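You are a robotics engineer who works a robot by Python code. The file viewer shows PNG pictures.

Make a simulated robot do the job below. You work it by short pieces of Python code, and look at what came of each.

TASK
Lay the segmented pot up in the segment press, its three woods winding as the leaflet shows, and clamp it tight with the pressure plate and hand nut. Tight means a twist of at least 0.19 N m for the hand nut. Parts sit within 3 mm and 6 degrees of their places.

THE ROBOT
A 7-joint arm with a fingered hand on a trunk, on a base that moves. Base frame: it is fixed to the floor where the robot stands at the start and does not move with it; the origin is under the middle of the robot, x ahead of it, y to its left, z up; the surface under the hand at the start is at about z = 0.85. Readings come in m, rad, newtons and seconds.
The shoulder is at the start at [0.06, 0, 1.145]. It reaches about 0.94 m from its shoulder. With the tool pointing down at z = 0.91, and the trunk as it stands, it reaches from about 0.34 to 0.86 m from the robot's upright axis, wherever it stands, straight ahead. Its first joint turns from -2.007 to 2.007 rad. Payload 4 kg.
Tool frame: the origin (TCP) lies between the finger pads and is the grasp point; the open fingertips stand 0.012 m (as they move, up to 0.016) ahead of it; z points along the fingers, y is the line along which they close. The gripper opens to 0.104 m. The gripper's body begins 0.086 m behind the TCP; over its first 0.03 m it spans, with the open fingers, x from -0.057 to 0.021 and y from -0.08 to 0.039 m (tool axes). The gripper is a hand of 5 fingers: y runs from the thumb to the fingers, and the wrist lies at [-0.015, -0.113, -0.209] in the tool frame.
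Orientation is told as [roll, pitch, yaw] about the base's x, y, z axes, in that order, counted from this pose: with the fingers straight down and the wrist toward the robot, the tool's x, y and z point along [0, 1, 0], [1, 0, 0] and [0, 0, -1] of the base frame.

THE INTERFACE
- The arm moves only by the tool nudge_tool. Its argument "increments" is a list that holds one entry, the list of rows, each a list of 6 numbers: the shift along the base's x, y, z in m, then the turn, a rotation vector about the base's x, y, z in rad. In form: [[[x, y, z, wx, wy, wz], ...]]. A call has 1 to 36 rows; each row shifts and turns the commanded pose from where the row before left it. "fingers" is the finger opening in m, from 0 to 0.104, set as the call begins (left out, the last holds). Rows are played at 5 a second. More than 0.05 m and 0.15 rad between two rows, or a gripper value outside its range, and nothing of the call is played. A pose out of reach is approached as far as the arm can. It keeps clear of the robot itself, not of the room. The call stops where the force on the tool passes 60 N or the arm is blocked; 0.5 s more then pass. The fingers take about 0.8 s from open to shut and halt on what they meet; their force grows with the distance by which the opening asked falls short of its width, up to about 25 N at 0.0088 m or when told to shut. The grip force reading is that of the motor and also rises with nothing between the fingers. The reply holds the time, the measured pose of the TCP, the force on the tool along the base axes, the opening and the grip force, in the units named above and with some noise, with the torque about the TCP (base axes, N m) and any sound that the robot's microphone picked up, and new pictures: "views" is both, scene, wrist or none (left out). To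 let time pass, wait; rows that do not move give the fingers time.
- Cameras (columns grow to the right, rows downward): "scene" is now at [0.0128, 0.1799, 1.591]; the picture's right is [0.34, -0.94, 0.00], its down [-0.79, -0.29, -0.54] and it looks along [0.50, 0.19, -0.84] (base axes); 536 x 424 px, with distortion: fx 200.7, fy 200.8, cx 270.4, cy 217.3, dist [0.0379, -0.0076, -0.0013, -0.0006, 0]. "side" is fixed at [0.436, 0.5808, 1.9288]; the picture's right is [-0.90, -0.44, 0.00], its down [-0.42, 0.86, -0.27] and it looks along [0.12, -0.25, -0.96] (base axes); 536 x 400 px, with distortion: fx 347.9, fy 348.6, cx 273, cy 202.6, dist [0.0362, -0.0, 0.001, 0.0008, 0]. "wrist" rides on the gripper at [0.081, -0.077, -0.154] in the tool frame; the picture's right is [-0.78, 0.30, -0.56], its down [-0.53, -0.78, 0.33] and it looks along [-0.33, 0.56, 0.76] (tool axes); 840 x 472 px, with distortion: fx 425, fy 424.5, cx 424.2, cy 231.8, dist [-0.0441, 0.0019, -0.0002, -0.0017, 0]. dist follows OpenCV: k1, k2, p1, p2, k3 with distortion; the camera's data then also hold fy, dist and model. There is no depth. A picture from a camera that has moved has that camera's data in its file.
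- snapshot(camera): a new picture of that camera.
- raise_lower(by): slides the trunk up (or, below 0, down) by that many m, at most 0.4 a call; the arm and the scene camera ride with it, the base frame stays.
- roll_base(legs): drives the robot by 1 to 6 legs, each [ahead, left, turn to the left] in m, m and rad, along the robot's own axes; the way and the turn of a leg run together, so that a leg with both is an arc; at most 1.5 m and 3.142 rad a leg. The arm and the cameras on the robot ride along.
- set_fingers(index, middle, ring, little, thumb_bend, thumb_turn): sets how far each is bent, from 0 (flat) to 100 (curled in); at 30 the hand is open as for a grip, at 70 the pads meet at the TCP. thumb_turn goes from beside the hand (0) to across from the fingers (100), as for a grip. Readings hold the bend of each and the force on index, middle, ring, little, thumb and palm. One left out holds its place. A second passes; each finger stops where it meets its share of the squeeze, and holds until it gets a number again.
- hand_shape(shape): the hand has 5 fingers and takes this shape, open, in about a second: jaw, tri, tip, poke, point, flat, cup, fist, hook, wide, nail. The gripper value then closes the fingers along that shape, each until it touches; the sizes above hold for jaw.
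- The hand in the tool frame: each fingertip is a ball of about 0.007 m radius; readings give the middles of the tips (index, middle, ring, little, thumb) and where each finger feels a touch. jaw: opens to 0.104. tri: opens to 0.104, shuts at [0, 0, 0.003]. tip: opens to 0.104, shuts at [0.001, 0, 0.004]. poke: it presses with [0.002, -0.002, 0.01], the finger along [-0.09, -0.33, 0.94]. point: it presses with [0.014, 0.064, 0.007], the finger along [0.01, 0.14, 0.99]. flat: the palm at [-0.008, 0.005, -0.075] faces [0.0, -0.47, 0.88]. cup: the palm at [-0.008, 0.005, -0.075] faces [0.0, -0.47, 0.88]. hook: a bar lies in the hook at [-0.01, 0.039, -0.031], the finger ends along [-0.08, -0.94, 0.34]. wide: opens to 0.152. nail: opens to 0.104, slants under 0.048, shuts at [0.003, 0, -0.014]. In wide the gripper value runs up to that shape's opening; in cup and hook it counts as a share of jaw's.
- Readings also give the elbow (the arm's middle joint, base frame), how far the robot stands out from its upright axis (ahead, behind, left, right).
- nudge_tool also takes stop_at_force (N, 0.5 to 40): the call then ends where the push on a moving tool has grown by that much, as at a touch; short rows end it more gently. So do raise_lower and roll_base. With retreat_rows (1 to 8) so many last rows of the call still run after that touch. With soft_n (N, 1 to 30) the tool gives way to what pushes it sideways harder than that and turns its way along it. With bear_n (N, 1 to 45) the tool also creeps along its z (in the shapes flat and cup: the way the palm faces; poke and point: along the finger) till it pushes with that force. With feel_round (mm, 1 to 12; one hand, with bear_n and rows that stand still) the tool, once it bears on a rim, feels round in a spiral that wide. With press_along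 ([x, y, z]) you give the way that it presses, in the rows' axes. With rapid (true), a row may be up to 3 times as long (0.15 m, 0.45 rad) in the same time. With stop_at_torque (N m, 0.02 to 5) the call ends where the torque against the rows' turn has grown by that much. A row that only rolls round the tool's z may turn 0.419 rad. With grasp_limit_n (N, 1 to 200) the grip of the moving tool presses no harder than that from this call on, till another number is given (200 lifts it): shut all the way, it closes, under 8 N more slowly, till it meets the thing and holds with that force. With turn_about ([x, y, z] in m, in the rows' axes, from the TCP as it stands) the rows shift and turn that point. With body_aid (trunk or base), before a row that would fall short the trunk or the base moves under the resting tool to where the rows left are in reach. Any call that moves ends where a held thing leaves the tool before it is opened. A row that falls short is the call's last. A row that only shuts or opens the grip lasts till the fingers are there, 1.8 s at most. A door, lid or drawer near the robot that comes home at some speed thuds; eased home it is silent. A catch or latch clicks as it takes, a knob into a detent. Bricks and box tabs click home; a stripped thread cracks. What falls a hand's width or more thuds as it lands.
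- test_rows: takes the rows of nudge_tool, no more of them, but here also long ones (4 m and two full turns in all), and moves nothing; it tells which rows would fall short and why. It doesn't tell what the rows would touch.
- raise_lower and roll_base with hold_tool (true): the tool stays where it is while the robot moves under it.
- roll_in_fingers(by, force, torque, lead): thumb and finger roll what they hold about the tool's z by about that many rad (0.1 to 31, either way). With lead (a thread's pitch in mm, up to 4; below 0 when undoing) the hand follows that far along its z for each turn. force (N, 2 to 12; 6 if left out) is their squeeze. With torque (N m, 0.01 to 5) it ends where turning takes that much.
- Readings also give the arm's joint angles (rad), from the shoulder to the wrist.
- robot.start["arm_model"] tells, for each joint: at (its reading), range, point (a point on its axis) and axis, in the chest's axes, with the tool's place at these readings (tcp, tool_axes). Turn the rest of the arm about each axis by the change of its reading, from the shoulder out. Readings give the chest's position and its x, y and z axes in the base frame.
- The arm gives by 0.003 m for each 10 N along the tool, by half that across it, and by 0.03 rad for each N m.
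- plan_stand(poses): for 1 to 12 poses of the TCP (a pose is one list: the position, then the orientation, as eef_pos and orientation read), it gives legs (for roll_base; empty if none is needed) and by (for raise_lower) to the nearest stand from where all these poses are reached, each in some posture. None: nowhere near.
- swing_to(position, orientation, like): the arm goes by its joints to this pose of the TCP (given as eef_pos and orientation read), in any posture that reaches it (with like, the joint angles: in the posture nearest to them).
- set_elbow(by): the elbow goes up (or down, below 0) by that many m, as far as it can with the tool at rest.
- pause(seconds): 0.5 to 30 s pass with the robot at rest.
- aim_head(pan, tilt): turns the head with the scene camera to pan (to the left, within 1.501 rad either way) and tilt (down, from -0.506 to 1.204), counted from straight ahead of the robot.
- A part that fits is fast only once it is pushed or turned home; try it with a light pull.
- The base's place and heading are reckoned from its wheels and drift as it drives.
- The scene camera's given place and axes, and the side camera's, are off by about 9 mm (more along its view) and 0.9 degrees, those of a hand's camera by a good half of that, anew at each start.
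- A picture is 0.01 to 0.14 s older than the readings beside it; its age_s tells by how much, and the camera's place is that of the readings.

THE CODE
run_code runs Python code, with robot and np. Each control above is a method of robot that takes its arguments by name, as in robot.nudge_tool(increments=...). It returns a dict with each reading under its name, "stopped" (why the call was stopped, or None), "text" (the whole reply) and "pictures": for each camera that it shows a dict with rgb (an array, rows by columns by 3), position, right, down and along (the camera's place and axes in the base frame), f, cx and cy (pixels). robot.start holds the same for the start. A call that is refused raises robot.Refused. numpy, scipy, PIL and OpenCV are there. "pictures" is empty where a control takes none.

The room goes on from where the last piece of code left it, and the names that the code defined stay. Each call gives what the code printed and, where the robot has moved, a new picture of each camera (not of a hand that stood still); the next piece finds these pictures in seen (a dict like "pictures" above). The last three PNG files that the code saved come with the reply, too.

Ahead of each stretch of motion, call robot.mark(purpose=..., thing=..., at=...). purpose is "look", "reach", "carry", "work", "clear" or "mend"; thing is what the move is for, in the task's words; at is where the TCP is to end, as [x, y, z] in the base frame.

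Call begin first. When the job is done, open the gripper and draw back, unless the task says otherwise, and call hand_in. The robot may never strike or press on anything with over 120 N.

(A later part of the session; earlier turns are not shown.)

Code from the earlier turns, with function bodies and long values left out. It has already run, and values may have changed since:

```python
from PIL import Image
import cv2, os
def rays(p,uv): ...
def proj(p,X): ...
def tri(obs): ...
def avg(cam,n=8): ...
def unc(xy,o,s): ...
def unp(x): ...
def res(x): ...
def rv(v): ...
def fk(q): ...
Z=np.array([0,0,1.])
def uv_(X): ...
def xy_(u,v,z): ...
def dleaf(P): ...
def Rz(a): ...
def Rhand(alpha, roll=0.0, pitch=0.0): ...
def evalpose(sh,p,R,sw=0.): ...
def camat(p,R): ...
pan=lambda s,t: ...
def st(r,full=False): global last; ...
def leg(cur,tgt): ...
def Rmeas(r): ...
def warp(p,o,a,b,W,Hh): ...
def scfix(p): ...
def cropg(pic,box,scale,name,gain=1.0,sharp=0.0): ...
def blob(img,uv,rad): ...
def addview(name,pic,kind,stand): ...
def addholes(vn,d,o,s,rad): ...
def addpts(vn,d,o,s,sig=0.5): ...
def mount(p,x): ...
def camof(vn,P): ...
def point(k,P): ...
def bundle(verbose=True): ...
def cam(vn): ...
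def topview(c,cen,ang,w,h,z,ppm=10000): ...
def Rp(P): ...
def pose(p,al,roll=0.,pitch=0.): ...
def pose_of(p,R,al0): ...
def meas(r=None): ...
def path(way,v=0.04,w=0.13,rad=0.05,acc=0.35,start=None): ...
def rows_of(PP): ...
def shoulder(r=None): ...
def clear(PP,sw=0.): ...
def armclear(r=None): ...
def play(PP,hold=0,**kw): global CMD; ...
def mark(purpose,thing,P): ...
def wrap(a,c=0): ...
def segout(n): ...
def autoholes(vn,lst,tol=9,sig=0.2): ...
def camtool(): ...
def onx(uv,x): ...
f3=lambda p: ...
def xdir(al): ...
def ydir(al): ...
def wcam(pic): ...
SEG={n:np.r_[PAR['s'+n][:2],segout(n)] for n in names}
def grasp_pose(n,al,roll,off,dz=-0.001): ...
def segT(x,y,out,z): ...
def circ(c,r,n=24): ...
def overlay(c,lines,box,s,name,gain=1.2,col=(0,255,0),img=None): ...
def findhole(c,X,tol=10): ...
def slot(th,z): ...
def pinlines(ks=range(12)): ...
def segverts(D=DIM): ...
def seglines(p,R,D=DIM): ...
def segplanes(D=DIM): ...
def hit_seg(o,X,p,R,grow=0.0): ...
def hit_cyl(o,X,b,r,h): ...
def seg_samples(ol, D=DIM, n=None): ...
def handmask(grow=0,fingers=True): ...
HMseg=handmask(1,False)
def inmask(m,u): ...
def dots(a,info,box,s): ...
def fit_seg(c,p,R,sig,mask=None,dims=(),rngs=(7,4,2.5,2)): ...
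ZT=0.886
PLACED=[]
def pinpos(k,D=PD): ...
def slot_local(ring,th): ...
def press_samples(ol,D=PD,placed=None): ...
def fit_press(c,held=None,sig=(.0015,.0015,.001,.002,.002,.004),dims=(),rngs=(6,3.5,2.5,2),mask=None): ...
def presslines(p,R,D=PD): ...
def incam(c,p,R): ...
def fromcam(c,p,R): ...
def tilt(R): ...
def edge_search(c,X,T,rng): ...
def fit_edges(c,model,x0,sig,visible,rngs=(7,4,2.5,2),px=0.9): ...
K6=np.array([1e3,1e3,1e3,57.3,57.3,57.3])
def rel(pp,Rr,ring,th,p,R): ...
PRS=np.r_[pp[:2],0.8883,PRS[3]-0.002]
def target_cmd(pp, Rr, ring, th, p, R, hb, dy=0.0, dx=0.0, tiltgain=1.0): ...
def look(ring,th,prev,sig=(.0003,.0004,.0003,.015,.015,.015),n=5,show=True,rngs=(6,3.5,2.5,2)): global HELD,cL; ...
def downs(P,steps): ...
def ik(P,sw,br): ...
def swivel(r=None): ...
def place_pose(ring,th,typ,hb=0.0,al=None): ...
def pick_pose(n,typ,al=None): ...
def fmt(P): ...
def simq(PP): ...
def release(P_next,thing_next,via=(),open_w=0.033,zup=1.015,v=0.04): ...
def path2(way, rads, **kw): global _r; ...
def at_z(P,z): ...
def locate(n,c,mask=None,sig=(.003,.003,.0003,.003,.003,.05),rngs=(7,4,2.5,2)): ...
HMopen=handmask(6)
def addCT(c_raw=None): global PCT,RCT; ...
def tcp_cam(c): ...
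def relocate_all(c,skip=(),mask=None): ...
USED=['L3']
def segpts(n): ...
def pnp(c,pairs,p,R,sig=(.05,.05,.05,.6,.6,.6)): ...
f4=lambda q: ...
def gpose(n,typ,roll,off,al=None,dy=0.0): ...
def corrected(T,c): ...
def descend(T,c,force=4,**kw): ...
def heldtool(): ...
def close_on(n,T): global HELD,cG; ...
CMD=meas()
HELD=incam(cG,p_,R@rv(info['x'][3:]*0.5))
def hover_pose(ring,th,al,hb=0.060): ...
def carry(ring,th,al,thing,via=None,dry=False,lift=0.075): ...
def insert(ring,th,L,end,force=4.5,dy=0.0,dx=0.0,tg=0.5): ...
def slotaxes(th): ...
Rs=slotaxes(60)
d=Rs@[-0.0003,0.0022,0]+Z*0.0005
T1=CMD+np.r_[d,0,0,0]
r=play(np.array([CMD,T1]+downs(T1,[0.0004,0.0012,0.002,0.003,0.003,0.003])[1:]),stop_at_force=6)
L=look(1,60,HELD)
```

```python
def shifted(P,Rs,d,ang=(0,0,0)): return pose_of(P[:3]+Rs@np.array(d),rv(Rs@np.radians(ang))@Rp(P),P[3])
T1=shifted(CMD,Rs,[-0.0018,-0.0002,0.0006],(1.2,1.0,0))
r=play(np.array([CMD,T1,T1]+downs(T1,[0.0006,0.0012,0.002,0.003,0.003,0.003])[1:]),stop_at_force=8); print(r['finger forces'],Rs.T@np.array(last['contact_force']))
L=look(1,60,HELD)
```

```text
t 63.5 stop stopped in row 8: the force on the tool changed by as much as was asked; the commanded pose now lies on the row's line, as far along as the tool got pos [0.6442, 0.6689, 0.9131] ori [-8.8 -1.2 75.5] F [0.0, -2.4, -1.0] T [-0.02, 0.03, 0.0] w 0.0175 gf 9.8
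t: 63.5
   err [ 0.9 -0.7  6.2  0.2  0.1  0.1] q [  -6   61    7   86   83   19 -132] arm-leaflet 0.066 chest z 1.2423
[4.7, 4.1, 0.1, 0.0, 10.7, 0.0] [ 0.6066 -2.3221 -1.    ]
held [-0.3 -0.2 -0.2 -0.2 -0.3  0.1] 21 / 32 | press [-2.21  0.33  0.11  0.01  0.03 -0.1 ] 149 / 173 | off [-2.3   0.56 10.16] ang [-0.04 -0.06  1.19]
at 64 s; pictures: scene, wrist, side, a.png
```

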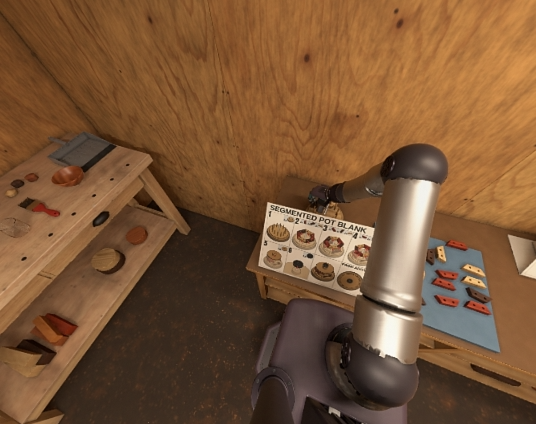

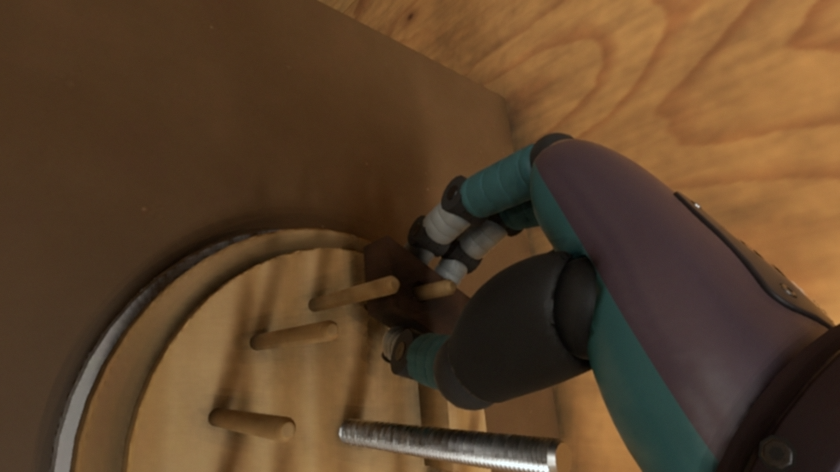

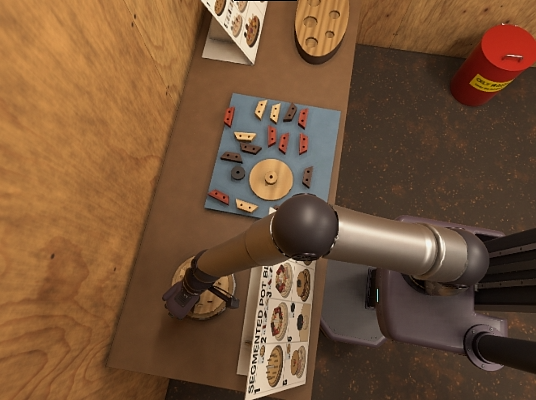

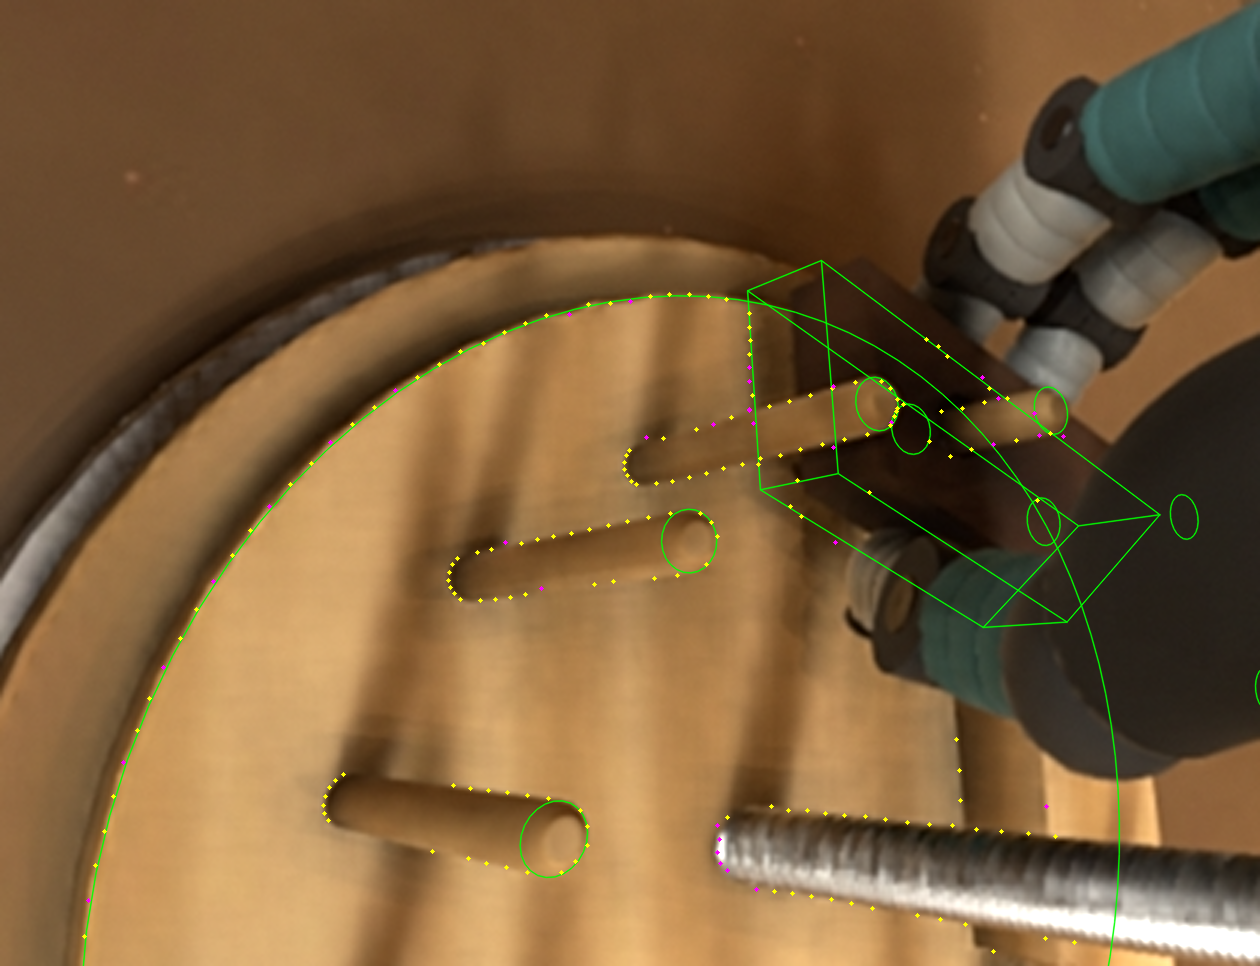

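```python
c=wcam(avg('wrist',12)); pp,Rr=L[0],L[1]
ps,Rs_=slot_local(2,60); p,R=pp+Rr@ps,Rr@Rs_
pp,Rr,Dp,ip=fit_press(c,(p,R),sig=(.003,.003,.0006,.002,.002,.003))
def pinmask(c,pp,Rr,hmin=0.0):
    m=HMseg.copy()
    for k in range(13):
        b=pp+Rr@(pinpos(k) if k<12 else np.zeros(3)); r_=0.0038 if k<12 else 0.006; h=0.054 if k<12 else 0.099
        h0=hmin if k in(1,2,0,11) else 0
        P=np.vstack([circ(b+Z*h0,r_),circ(b+Z*h,r_)])
        if ((P-c['position'])@c['along']).min()>0.03: cv2.fillConvexPoly(m,cv2.convexHull(np.round(proj(c,P)).astype(np.int32)),1)
    return m
p,R,D,i1=fit_seg(c,p,R,[.001,.001,.002,.02,.02,.02],pinmask(c,pp,Rr,0.037),rngs=(6,4,2.5,2)); print('dark',rel(pp,Rr,1,60,p,R),i1['sd']*K6,i1['good'],i1['n'])
HELD=incam(c,p,R); print(heldtool(),last['touch'])
ps,Rs_=slot_local(1,0); p0s,R0s,D,i2=fit_seg(c,pp+Rr@ps,Rr@Rs_,[.001,.001,.001,.01,.01,.02],pinmask(c,pp,Rr,0.018),rngs=(4,3,2)); print('light',rel(pp,Rr,1,0,p0s,R0s),i2['sd']*K6,i2['good'],i2['n'])
box=(330,210,570,472); a=overlay(c,seglines(p,R)+seglines(p0s,R0s),box,5,None,2.4); Image.fromarray(dots(dots(a,i1,box,5),i2,box,5)).save('a.png')
cropg(c,box,5,'b.png',2.8,0.5); cropg(avg('side',6),(150,240,260,340),9,'c.png',1.3,0.3);
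```

```text
dark (array([ 0.0235,  0.3692, 17.6922]), array([-0.9806, -0.9   ,  0.5623])) [0.4383 0.5098 0.7918 0.7574 0.8894 0.7004] 26 36
(array([-7.8, -0.8, -9.2]), array([178. ,  -7.9, 179.5])) [[0.009, 0.0101, 0.0033], [-0.0095, 0.0107, 0.0049], None, None, [-0.0002, -0.0154, 0.0044]]
light (array([-0.3113,  0.0038,  0.0486]), array([-0.1158, -0.0132,  0.2026])) [0.3758 0.6614 0.7312 0.5566 0.5651 1.0763] 9 14
at 64 s; pictures: a.png, b.png, c.png
```

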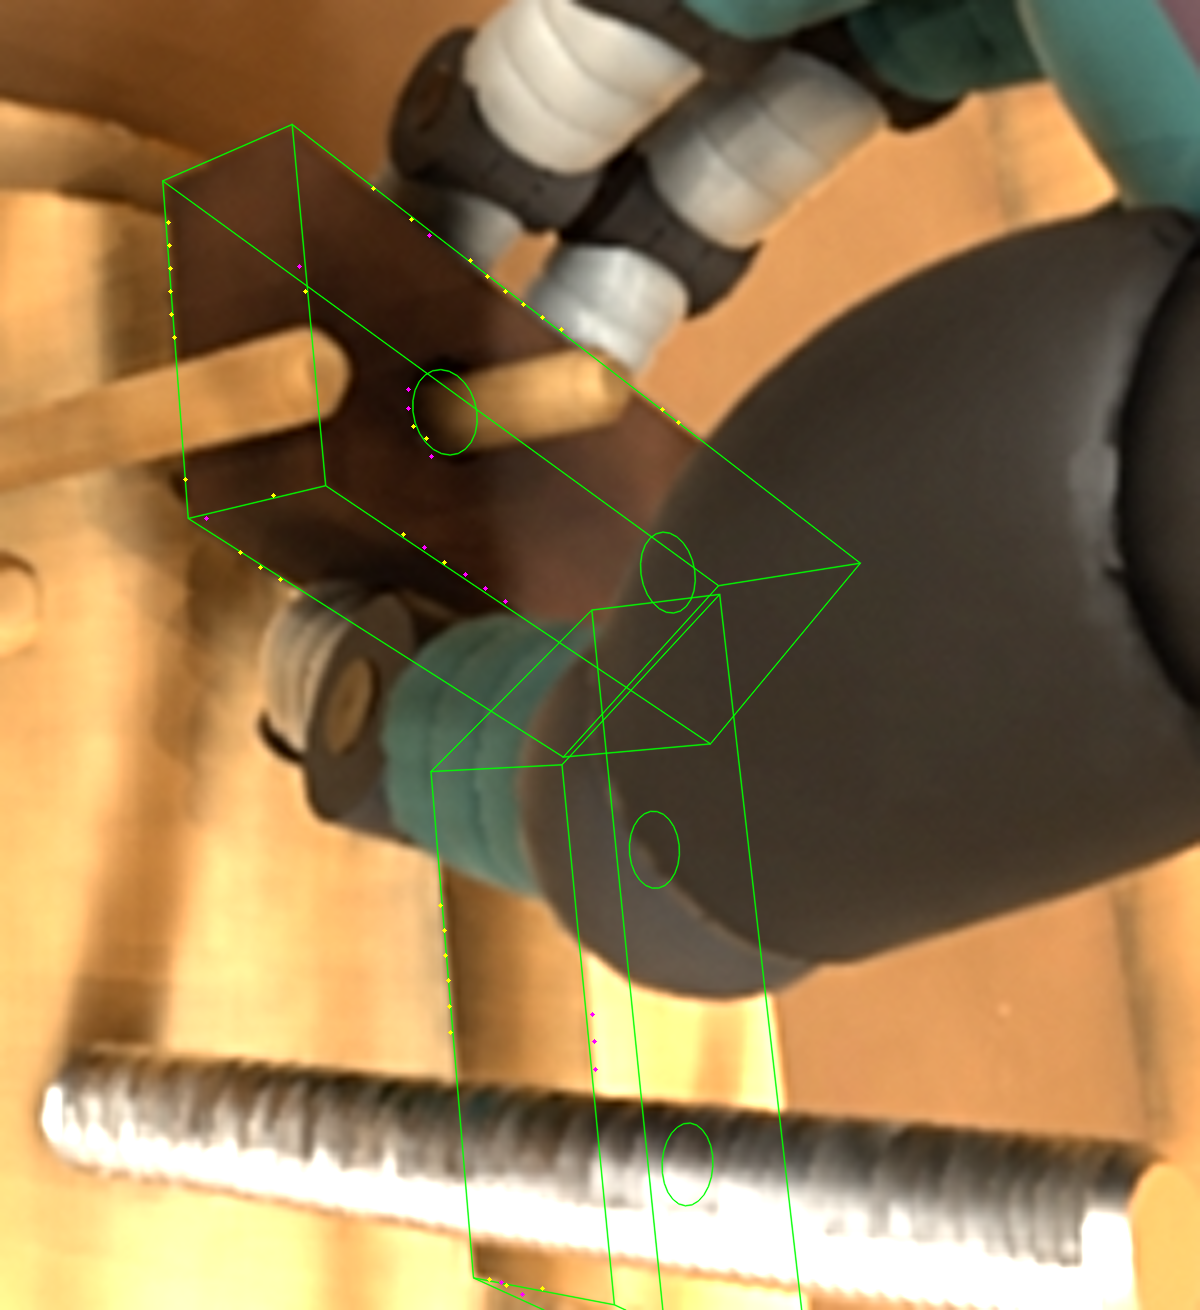

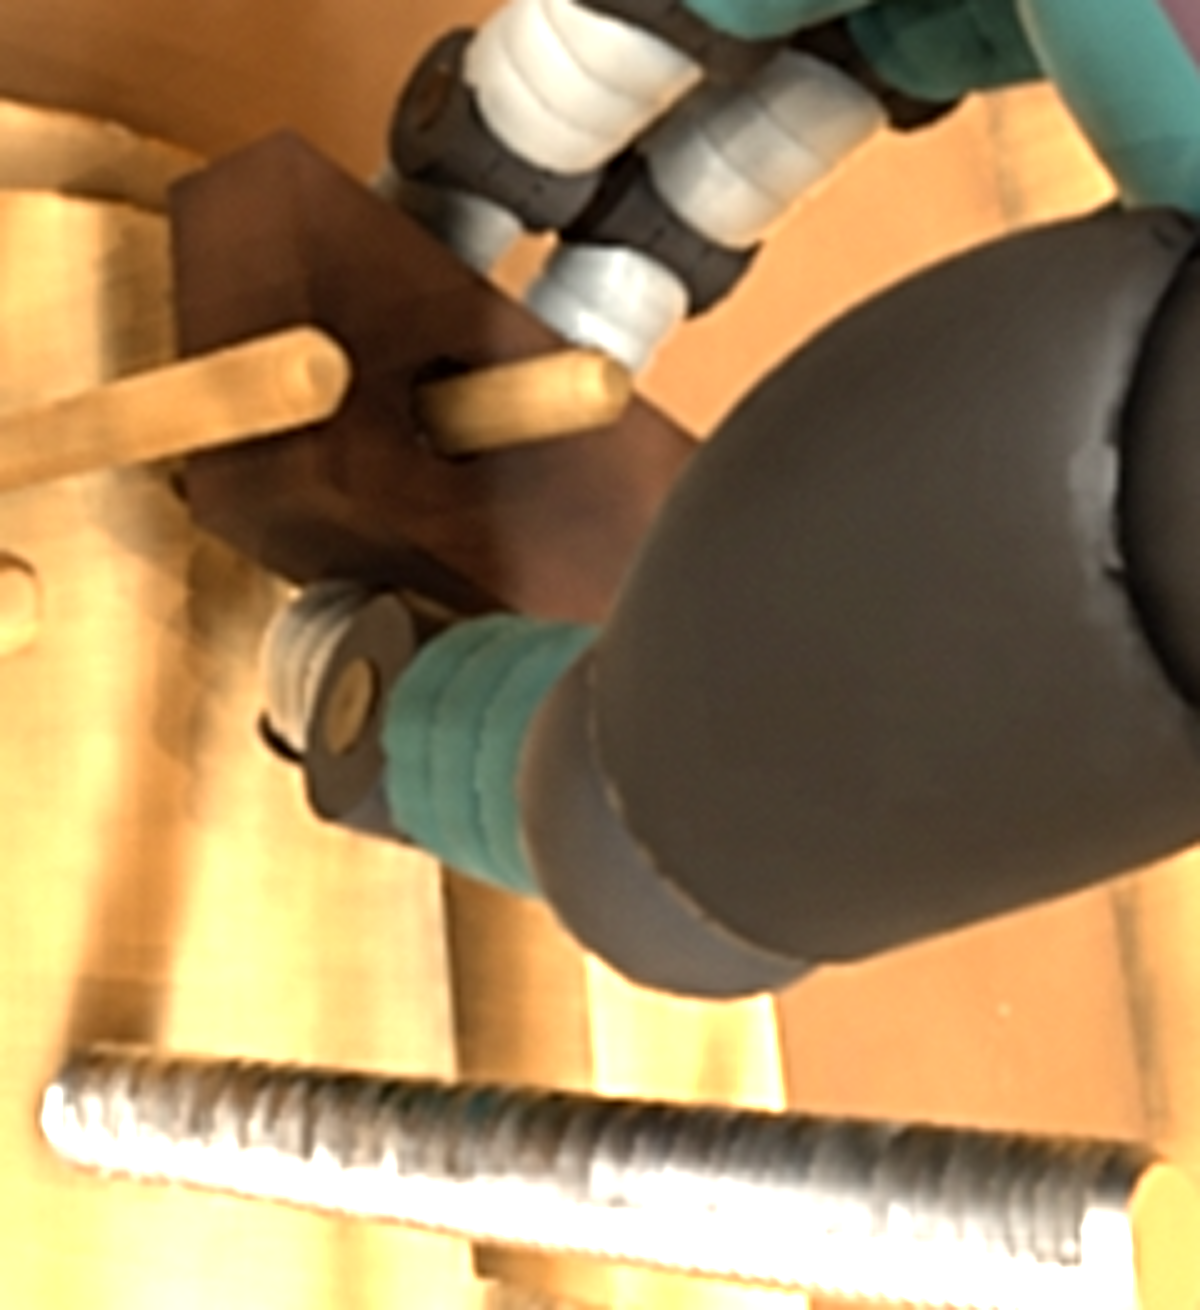

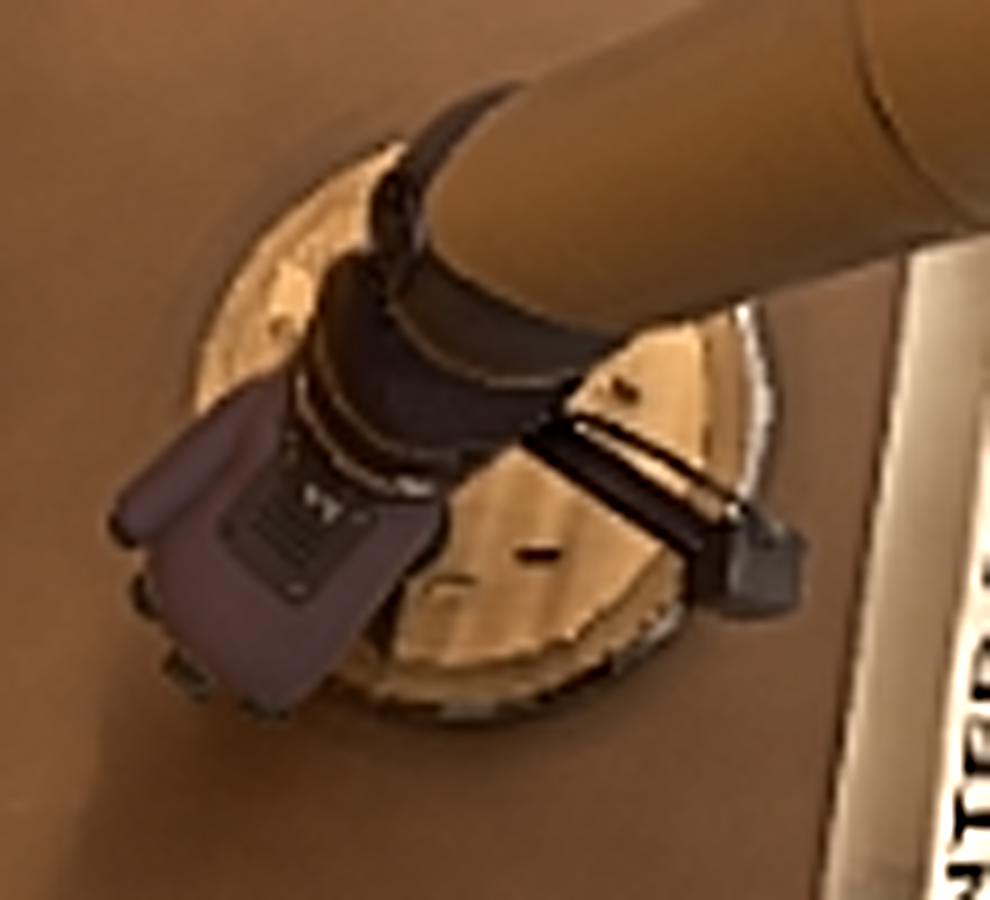

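```python
def FT(th): 
    Rs=slotaxes(th); return np.round(Rs.T@np.array(last.get('mean force') or last['contact_force']),1),np.round(Rs.T@np.array(last['torque']),2)
T1=shifted(CMD,Rs,[-0.0006,-0.0003,0.0015],(0.5,0.8,2.2))
r=play(np.array([CMD,T1]),hold=2); print(FT(60),r['finger forces'])
r=play(np.array(downs(CMD,[0.001,0.001,0.001,0.001,0.001,0.0015,0.002])),stop_at_force=4); print(FT(60),r['finger forces'])
def look2(ring,th,hmin=0.02,rngs=(6,4,2.5,2)):
    global HELD,cL
    c=cL=wcam(avg('wrist',6)); p,R=fromcam(c,*HELD)
    pp,Rr,Dp,ip=fit_press(c,(p,R),sig=(.003,.003,.0006,.002,.002,.003))
    p,R,D,i1=fit_seg(c,p,R,[.001,.001,.002,.015,.015,.015],pinmask(c,pp,Rr,hmin),rngs=rngs); HELD=incam(c,p,R); d,an=rel(pp,Rr,ring,th,p,R)
    print('held',np.round(i1['x']*K6,1),i1['good'],'/',i1['n'],'| off',np.round(d,2),'ang',np.round(an,2))
    box=(200,180,560,472); a=overlay(c,presslines(pp,Rr,Dp)+seglines(p,R),box,3,None,1.9); Image.fromarray(dots(dots(a,ip,box,3),i1,box,3)).save('a.png')
    return pp,Rr,p,R,d,an
L=look2(1,60,0.03)
```

```text
t 64.2 stop None pos [0.6431, 0.6701, 0.9154] ori [-8.  -1.8 77.3] F [1.9, -0.3, -0.9] T [0.01, 0.02, -0.02] w 0.0174 gf 10.0
   err [-0.4  1.3  0.8 -0.4 -0.  -0.1] q [  -6   61    6   85   80   21 -131] arm-leaflet 0.069 chest z 1.2438
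(array([ 1.1, -0.9, -0.9]), array([ 0.  ,  0.02, -0.02])) [5.7, 3.6, 0.0, 0.0, 9.7, 0.0]
t 66.1 stop None pos [0.6427, 0.6704, 0.91] ori [-8.1 -1.8 77.3] F [1.7, -1.7, 1.5] T [-0.01, 0.01, -0.05] w 0.0176 gf 9.8
   err [-0.8  1.6  3.9 -0.4  0.1 -0.1] q [  -5   62    7   85   81   21 -132] arm-leaflet 0.066 chest z 1.2438
(array([ 2.1, -1.2,  1.5]), array([-0.01,  0.01, -0.05])) [5.7, 3.7, 0.2, 0.1, 10.7, 0.0]
held [ 0.6  0.1  0.4 -0.2  0.6 -0.6] 24 / 35 | off [-0.23  0.78 13.87] ang [-0.57  0.41  1.9 ]
at 66 s; pictures: scene, wrist, side, a.png
```

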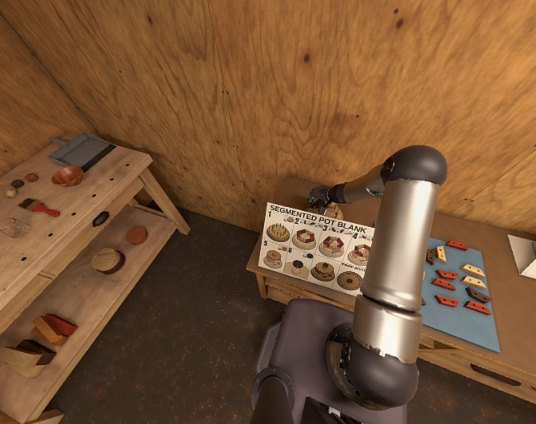

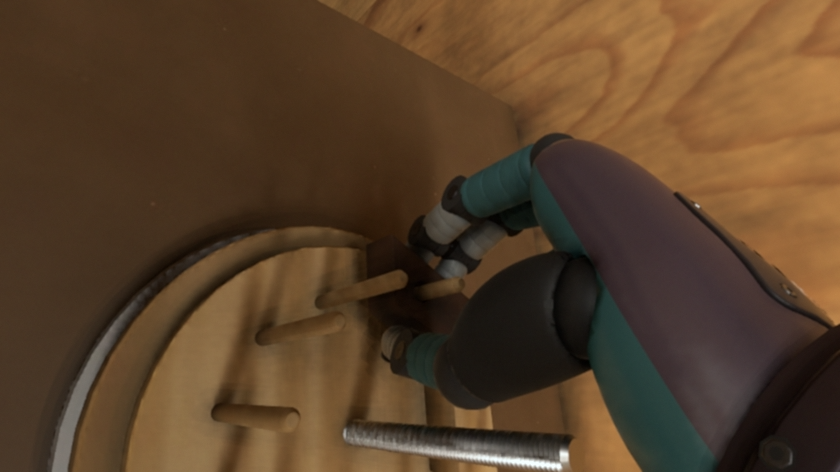

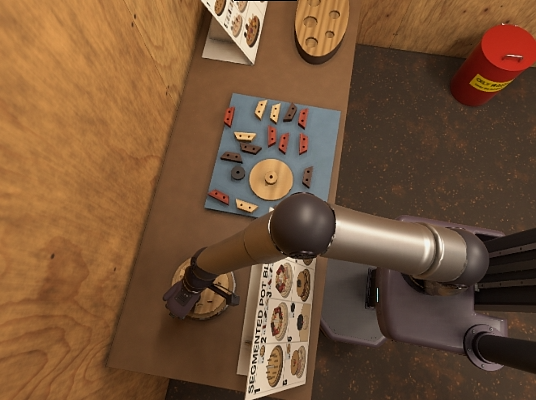

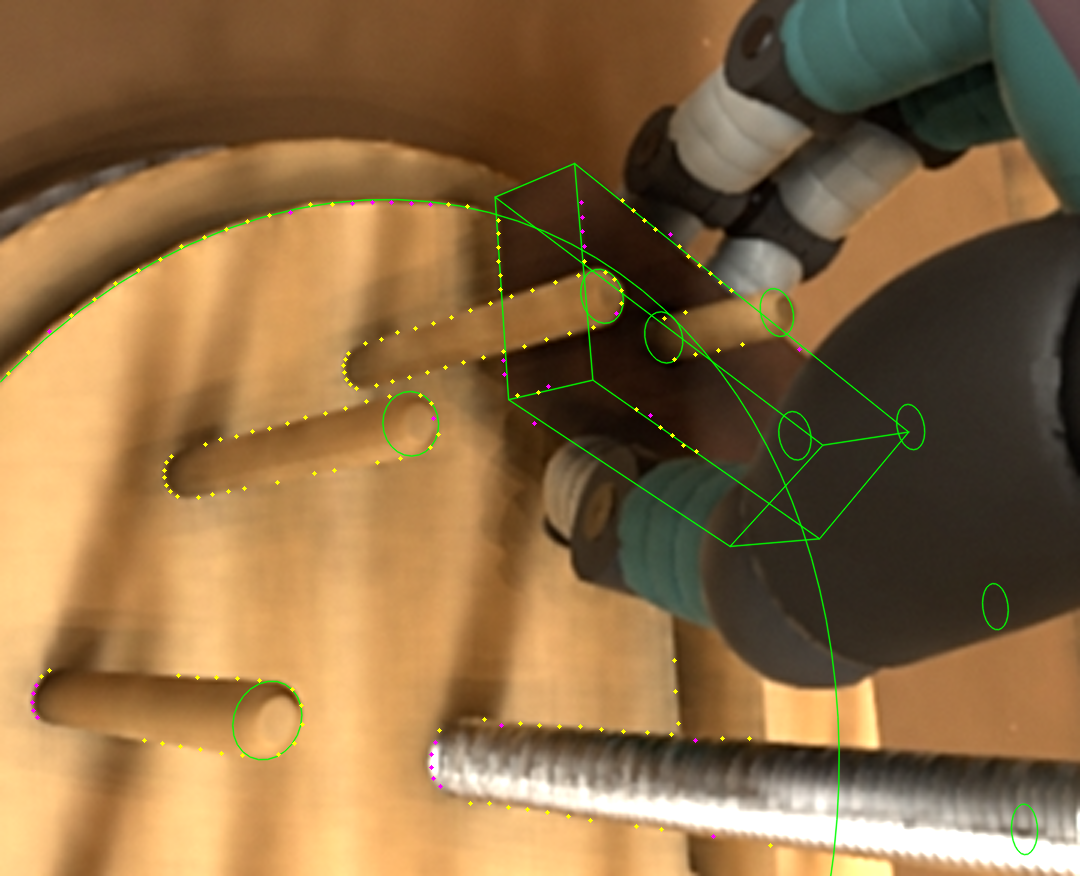

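```python
T1=shifted(CMD,Rs,[0.0012,0.0005,-0.003],(0,0,-1.8))
r=play(np.array([CMD,(CMD+T1)/2,T1,at_z(T1,T1[2]-0.002)]),stop_at_force=5); print(FT(60),r['finger forces'])
mark('clear','dark segment, ring 1',at_z(CMD,1.01))
r=play(np.array([CMD,CMD]),hold=1,fingers=0.032); print(r['finger forces'])
c=wcam(avg('wrist',6)); PLACED.append((1,60))
def check(ring,th,c=None,box=(200,180,560,472),hmin=None):
    c=c or wcam(avg('wrist',6)); pp,Rr,Dp,ip=fit_press(c,None,sig=(.003,.003,.0006,.002,.002,.003),mask=HMopen)
    ps,Rs_=slot_local(ring,th); p,R,D,i1=fit_seg(c,pp+Rr@ps,Rr@Rs_,[.0007,.0007,.003,.01,.01,.02],pinmask(c,pp,Rr,0.018*ring)|HMopen,rngs=(6,4,2.5,2))
    d,an=rel(pp,Rr,ring,th,p,R); print('seat',np.round(d-Z*18*(ring-1),2),np.round(an,2),i1['good'],'/',i1['n'])
    a=overlay(c,presslines(pp,Rr,Dp)+seglines(p,R),box,3,None,1.9); Image.fromarray(dots(dots(a,ip,box,3),i1,box,3)).save('a.png')
check(1,60,c)
```

```text
t 67.2 stop None pos [0.6437, 0.6699, 0.9026] ori [-8.  -1.7 75.7] F [0.1, -1.8, 1.3] T [-0.02, 0.02, 0.02] w 0.0177 gf 9.7
   err [-1.1  1.   1.5 -0.1 -0.1  0.1] q [  -5   63    8   85   83   19 -133] arm-leaflet 0.062 chest z 1.2438
(array([ 0.6, -1.7,  1.3]), array([-0.02,  0.01,  0.02])) [5.3, 3.8, 0.1, 0.0, 11.1, 0.0]
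t 68.9 stop None pos [0.642, 0.6706, 0.9074] ori [-8.5 -2.1 75.8] F [-1.6, -2.0, 8.9] T [-0.03, -0.21, -0.03] w 0.0332 gf 0.0
   err [-2.8  1.7  6.3 -0.2  0.4 -0.3] q [  -5   63    8   85   83   19 -134] arm-leaflet 0.062 chest z 1.244
[0.0, 0.0, 8.3, 0.0, 0.0, 0.0]
seat [-0.18  0.07  0.58] [-0.04  0.01  0.16] 28 / 31
at 69 s; pictures: scene, wrist, side, a.png
```

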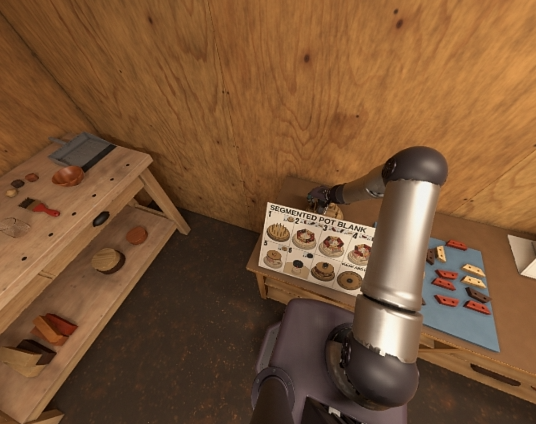

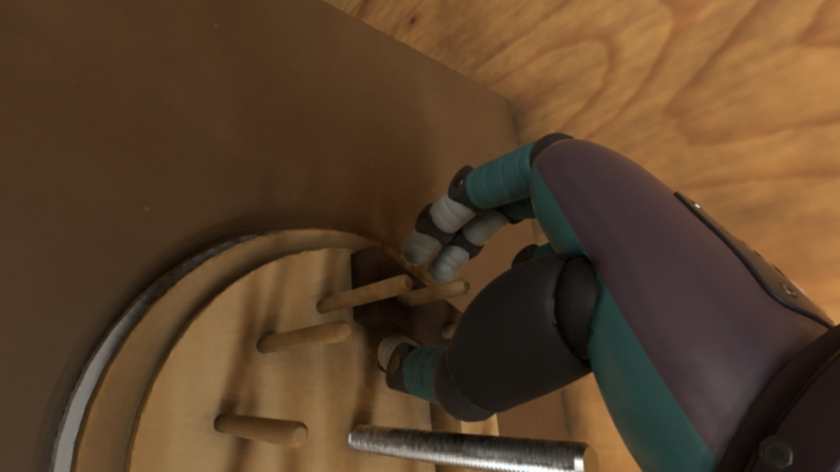

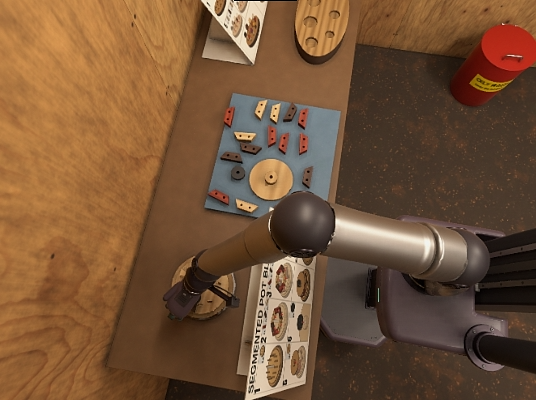

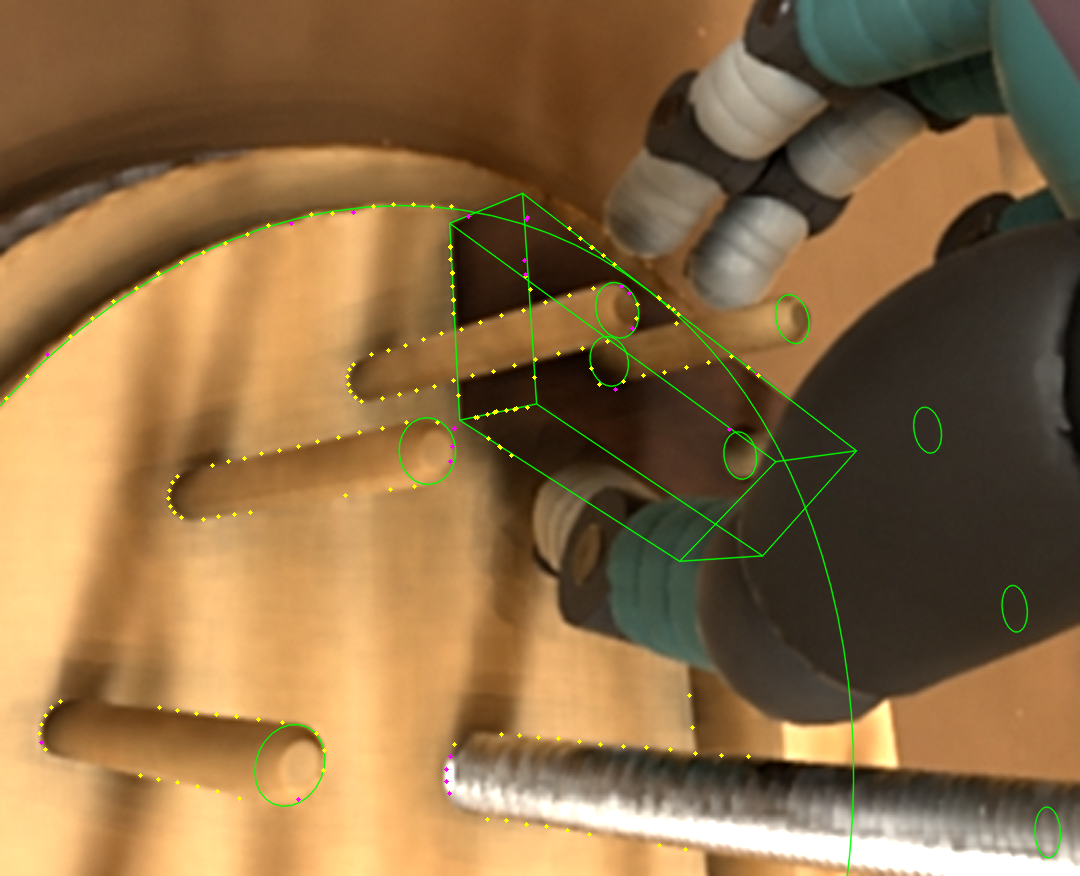

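```python
def goto_hover(T,thing,via=None,h=0.04,fingers=None,dry=False):
    Hd=at_z(T,T[2]+h); A_=at_z(CMD,1.045); top=at_z(Hd,max(0.99,Hd[2]+0.04))
    mid=(A_+top)/2; mid[:3]=xy_(max(0.80,uv_(mid[:3])[0]),0.15,1.045) if via is None else via
    f=np.linalg.norm(mid[:2]-A_[:2])/(np.linalg.norm(mid[:2]-A_[:2])+np.linalg.norm(mid[:2]-top[:2])); mid[3:]=A_[3:]+(top[3:]-A_[3:])*max(0,1-(1-f)*1.15)
    PP=path2([A_,mid,top,Hd],[(0.035,0.06),0.1,(0.06,0.04)],acc=0.25)
    s=simq(PP) if len(PP)<=37 else 'too long'; print(len(PP),'clear',clear(PP),clear(PP,0.6),clear(PP,-0.6),s)
    if dry or not s.startswith('every'): return PP
    mark('reach',thing,T); r=play(PP,**({} if fingers is None else {'fingers':fingers})); print('    swivel',round(swivel()))
    return wcam(avg('wrist',5))
def showloc(ns,c,box=(280,150,540,400),**kw):
    a=None; oks=[]
    for n in ns:
        ok,p,R,info=locate(n,c,HMopen,**kw); oks.append(ok); a=dots(overlay(c,seglines(p,R),box,3,None,1.5,img=a),info,box,3)
    Image.fromarray(a).save('a.png'); return oks
CMD[:3]=meas()[:3]-[0,0,0.005]
T=gpose('R1','TO',0,0.0,al=180)
c=goto_hover(T,'red segment, ring 1'); showloc(['R1'],c)
sd9=avg('side',10); r9=last; c9=c
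cs=cam('sd0'); cs['rgb']=sd9['rgb']; m=tcp_cam(c); tips=m[:3]+np.array(last['fingertips'])@Rp(m).T; u=proj(cs,tips); print(u)
b=(205,70,275,130); a=cropg(cs,b,16,None,1.8,0.4)
for q in u: cv2.circle(a,tuple(np.round((q-b[:2]+0.5)*16).astype(int).tolist()),4,(0,255,0),-1)
Image.fromarray(a).save('b.png')
```

```text
24 clear [ 0.039  0.649 38.962] [ 0.039  0.649 35.015] [ 0.039  0.649 55.925] every row is in reach
t 74.1 stop None pos [0.8246, 0.0878, 0.9199] ori [ 0.2 -0.2 15.3] F [0.3, 0.6, -0.5] T [-0.01, 0.0, -0.06] w 0.0332 gf 0.0
   err [ 2.1 -1.9 -2.8 -0.  -0.2 -0.2] q [ 34  80 -23  44  70  44 -80] arm-leaflet 0.202 chest z 1.2448
    swivel 23
R1 moved [2.5 1.1 1.1] 73 / 85 OK
[[219.879  110.8071]
 [221.0371 106.2787]
 [229.4023  92.7142]
 [230.3338  88.5698]
 [234.563  110.7695]]
at 74 s; pictures: scene, wrist, side, a.png, b.png
```

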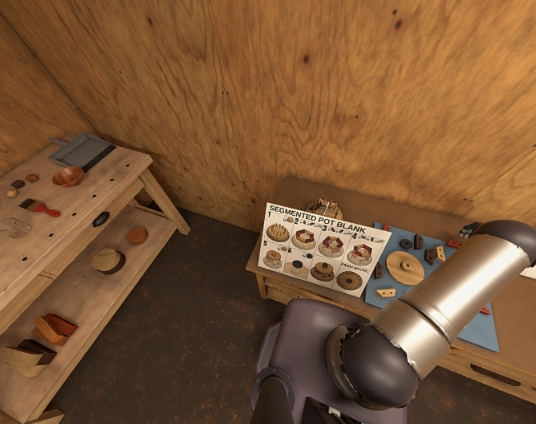

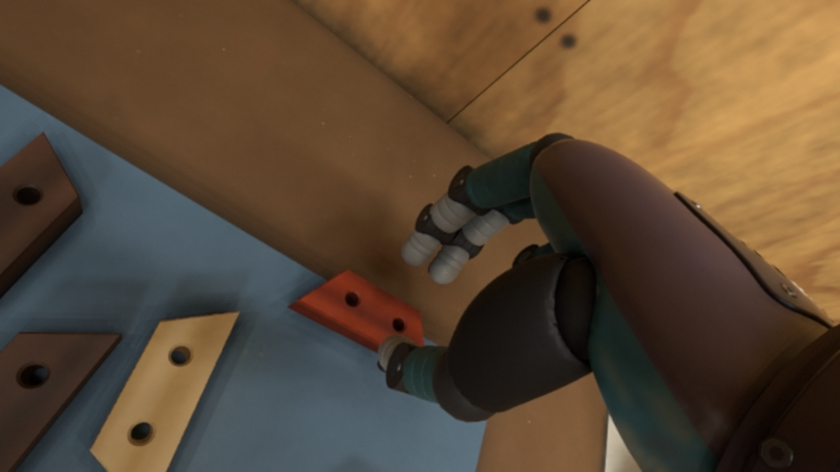

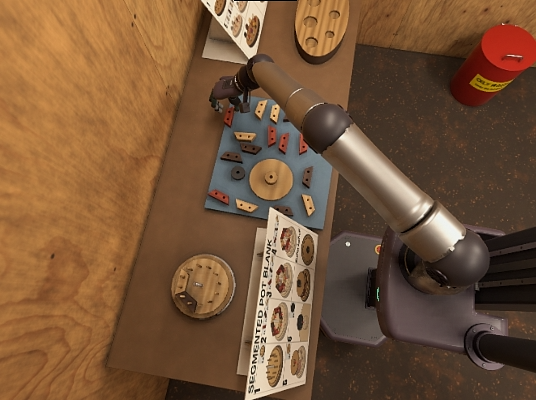

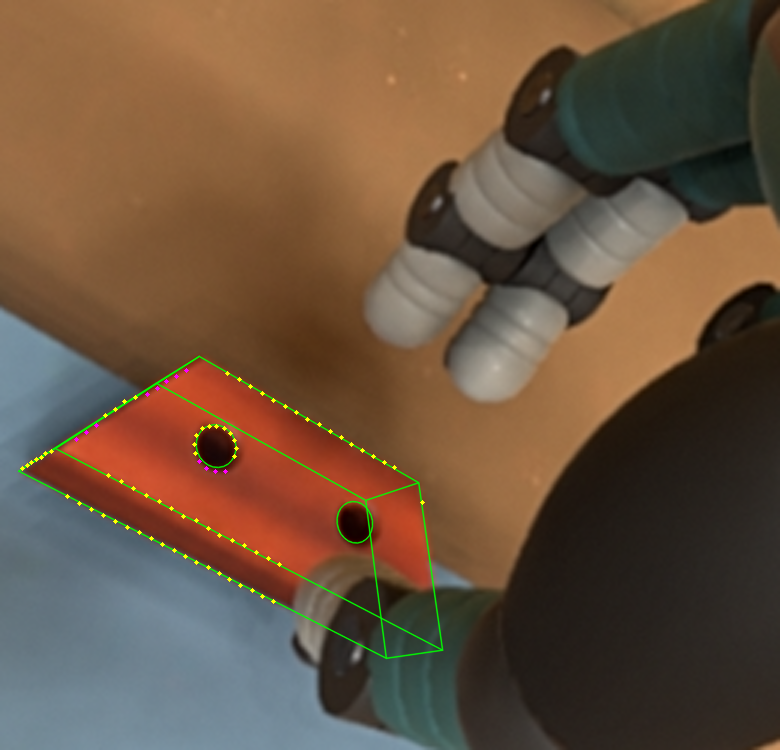

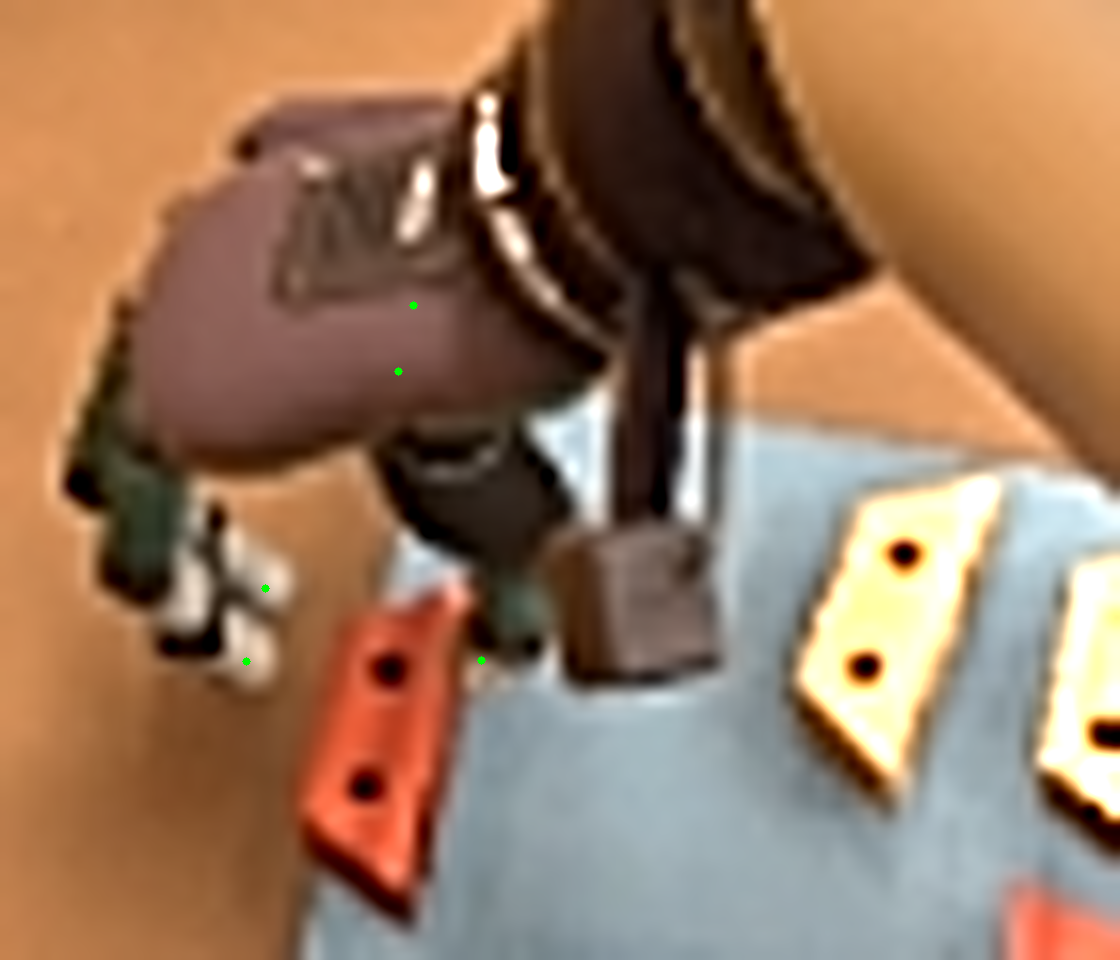

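```python
Rm=Rp(m); tool=lambda X:np.round((np.asarray(X)-m[:3])@Rm*1e3,1)
fs=lambda q:unc(q,(205,70),16); fw=lambda q:unc(q,(280,150),3)
for nm,a_,b_ in [('index PIP',(137,585),(538,97)),('index DIP',(190,645),(432,205)),('thumb IP',(515,650),(345,655)),('index tip',(245,660),(408,303)),('middle tip',(263,580),(490,358))]:
    X,e=tri([(cs,fs(a_)),(c9,fw(b_))]); print(nm,tool(X),e)
def onplane(c,uv,x):
    d=rays(c,[uv])[0]@Rm; o=(c['position']-m[:3])@Rm; return np.round((o+d*(x-o[0])/d[0])*1e3,1)
for nm,q,x in [('middle PIP marker',(92,485),-0.002),('middle PIP outer',(63,470),-0.009),('index PIP outer',(100,570),0.010),('middle knuckle outer',(115,300),-0.009),('palm outer',(135,340),-0.005)]: print(nm,onplane(cs,fs(q),x))
print(last['fingertips'])
```

```text
index PIP [ 18.2  37.9 -35. ] [array([ 0. , -0.1]), array([-0.7, -0.1])]
index DIP [ 16.   31.2 -10.8] [array([0., 0.]), array([0.3, 0. ])]
thumb IP [  5.8 -33.4 -12.7] [array([0., 0.]), array([ 0.4, -0.1])]
index tip [ 8.2 23.8  4. ] [array([-0. , -0.2]), array([-1.3, -0.1])]
middle tip [-9.1 23.7  3.4] [array([-0. ,  0.1]), array([0.5, 0.1])]
middle PIP marker [ -2.   51.7 -34.1]
middle PIP outer [ -9.   60.6 -25.9]
index PIP outer [ 10.   49.1 -23.4]
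middle knuckle outer [ -9.   40.1 -88.7]
palm outer [ -5.   36.2 -82.9]
[[0.0089, 0.0234, 0.004], [-0.0082, 0.0234, 0.0043], [-0.0252, -0.0073, -0.0556], [-0.0363, -0.0085, -0.0616], [0.0005, -0.0238, 0.0025]]
at 74 s; pictures: none, as the robot has not moved
```

```python
def both_tcp(c):
    a=tcp_cam(c); b=meas(); return (a+b)/2
def close_on(n,T,grip=12):
    global HELD,cG
    c=wcam(avg('wrist',3)); ok,p,R,info=locate(n,c,HMopen); m=tcp_cam(c); d=(T[:3]-both_tcp(c)[:3]); d[:2]=(T[:3]-m[:3])[:2]+(SEG[n][:2]-_seg0[:2]); print('   off target',np.round(d*1e3,1))
    if not ok or np.linalg.norm(d)>0.005:
        Image.fromarray(dots(overlay(c,seglines(p,R),(300,170,540,410),3,None,1.5),info,(300,170,540,410),3)).save('a.png'); return False
    d=np.where(np.abs(d)>0.001,d,0); d[2]=min(d[2],0)
    r=play(np.array([CMD,CMD+np.r_[d,0,0,0]]),hold=2,fingers=0.0,grasp_limit_n=grip); print('   ',r['finger forces'])
    cG=c=wcam(avg('wrist',6)); addCT()
    p,R,D,info=fit_seg(c,*segT(*SEG[n],ZT),[.003,.003,.0008,.008,.006,.04],HMseg); HELD=incam(c,p,R)
    print('   in hand',np.round(info['x']*K6,1),info['good'],'/',info['n'],heldtool())
    Image.fromarray(dots(overlay(c,seglines(p,R),(320,190,520,390),3,None,1.5),info,(320,190,520,390),3)).save('a.png')
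    return min(r['finger forces'][0],r['finger forces'][1])>1 and 0.016<r['gripper_width']<0.027 and info['good']>0.6*info['n']
def pick(n,typ,c,roll=None,off=None,dy=0.0,force=4):
    global _seg0
    roll=(10 if typ=='TI' else 0) if roll is None else roll; off=(0.005 if typ=='TI' else -0.008) if off is None else off
    T=gpose(n,typ,roll,off,dy=dy); _seg0=SEG[n].copy()
    r=descend(T,c,force)
    if r['stopped']: print(r.get('touch')); return False
    ok=close_on(n,T)
    if ok: USED.append(n)
    return ok
print(pick('R1','TO',c))
```

```text
t 76.3 stop None pos [0.8275, 0.0829, 0.883] ori [ 0.2  0.1 16.3] F [0.5, -0.3, -1.3] T [0.0, -0.02, 0.02] w 0.0332 gf 0.0
   err [ 1.8 -1.8 -1.3 -0.1 -0.2  0.1] q [ 36  86 -23  36  70  45 -80] arm-leaflet 0.187 chest z 1.2448
    [0.1, 0.0, 0.0, 0.1, 0.0, 0.1]
R1 moved [-0.5 -2.2 -0.1] 64 / 83 OK
   off target [-0.3  0.7 -0.6]
t 77.9 stop None pos [0.8275, 0.083, 0.883] ori [ 0.2  0.  16.3] F [0.1, -0.5, 0.7] T [0.01, -0.03, 0.0] w 0.0207 gf 12.4
   err [ 1.8 -1.7 -1.3 -0.1 -0.2  0. ] q [ 36  86 -23  36  70  45 -80] arm-leaflet 0.187 chest z 1.2448
    [4.9, 6.4, 0.2, 0.1, 11.2, 0.1]
   in hand [ 0.4 -1.3  0.4  0.3 -0.1 -1.7] 69 / 97 (array([ 8.9,  1. , -2.8]), array([-179.6,   -0.2,    1.6]))
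True
at 78 s; pictures: scene, wrist, side, a.png
```

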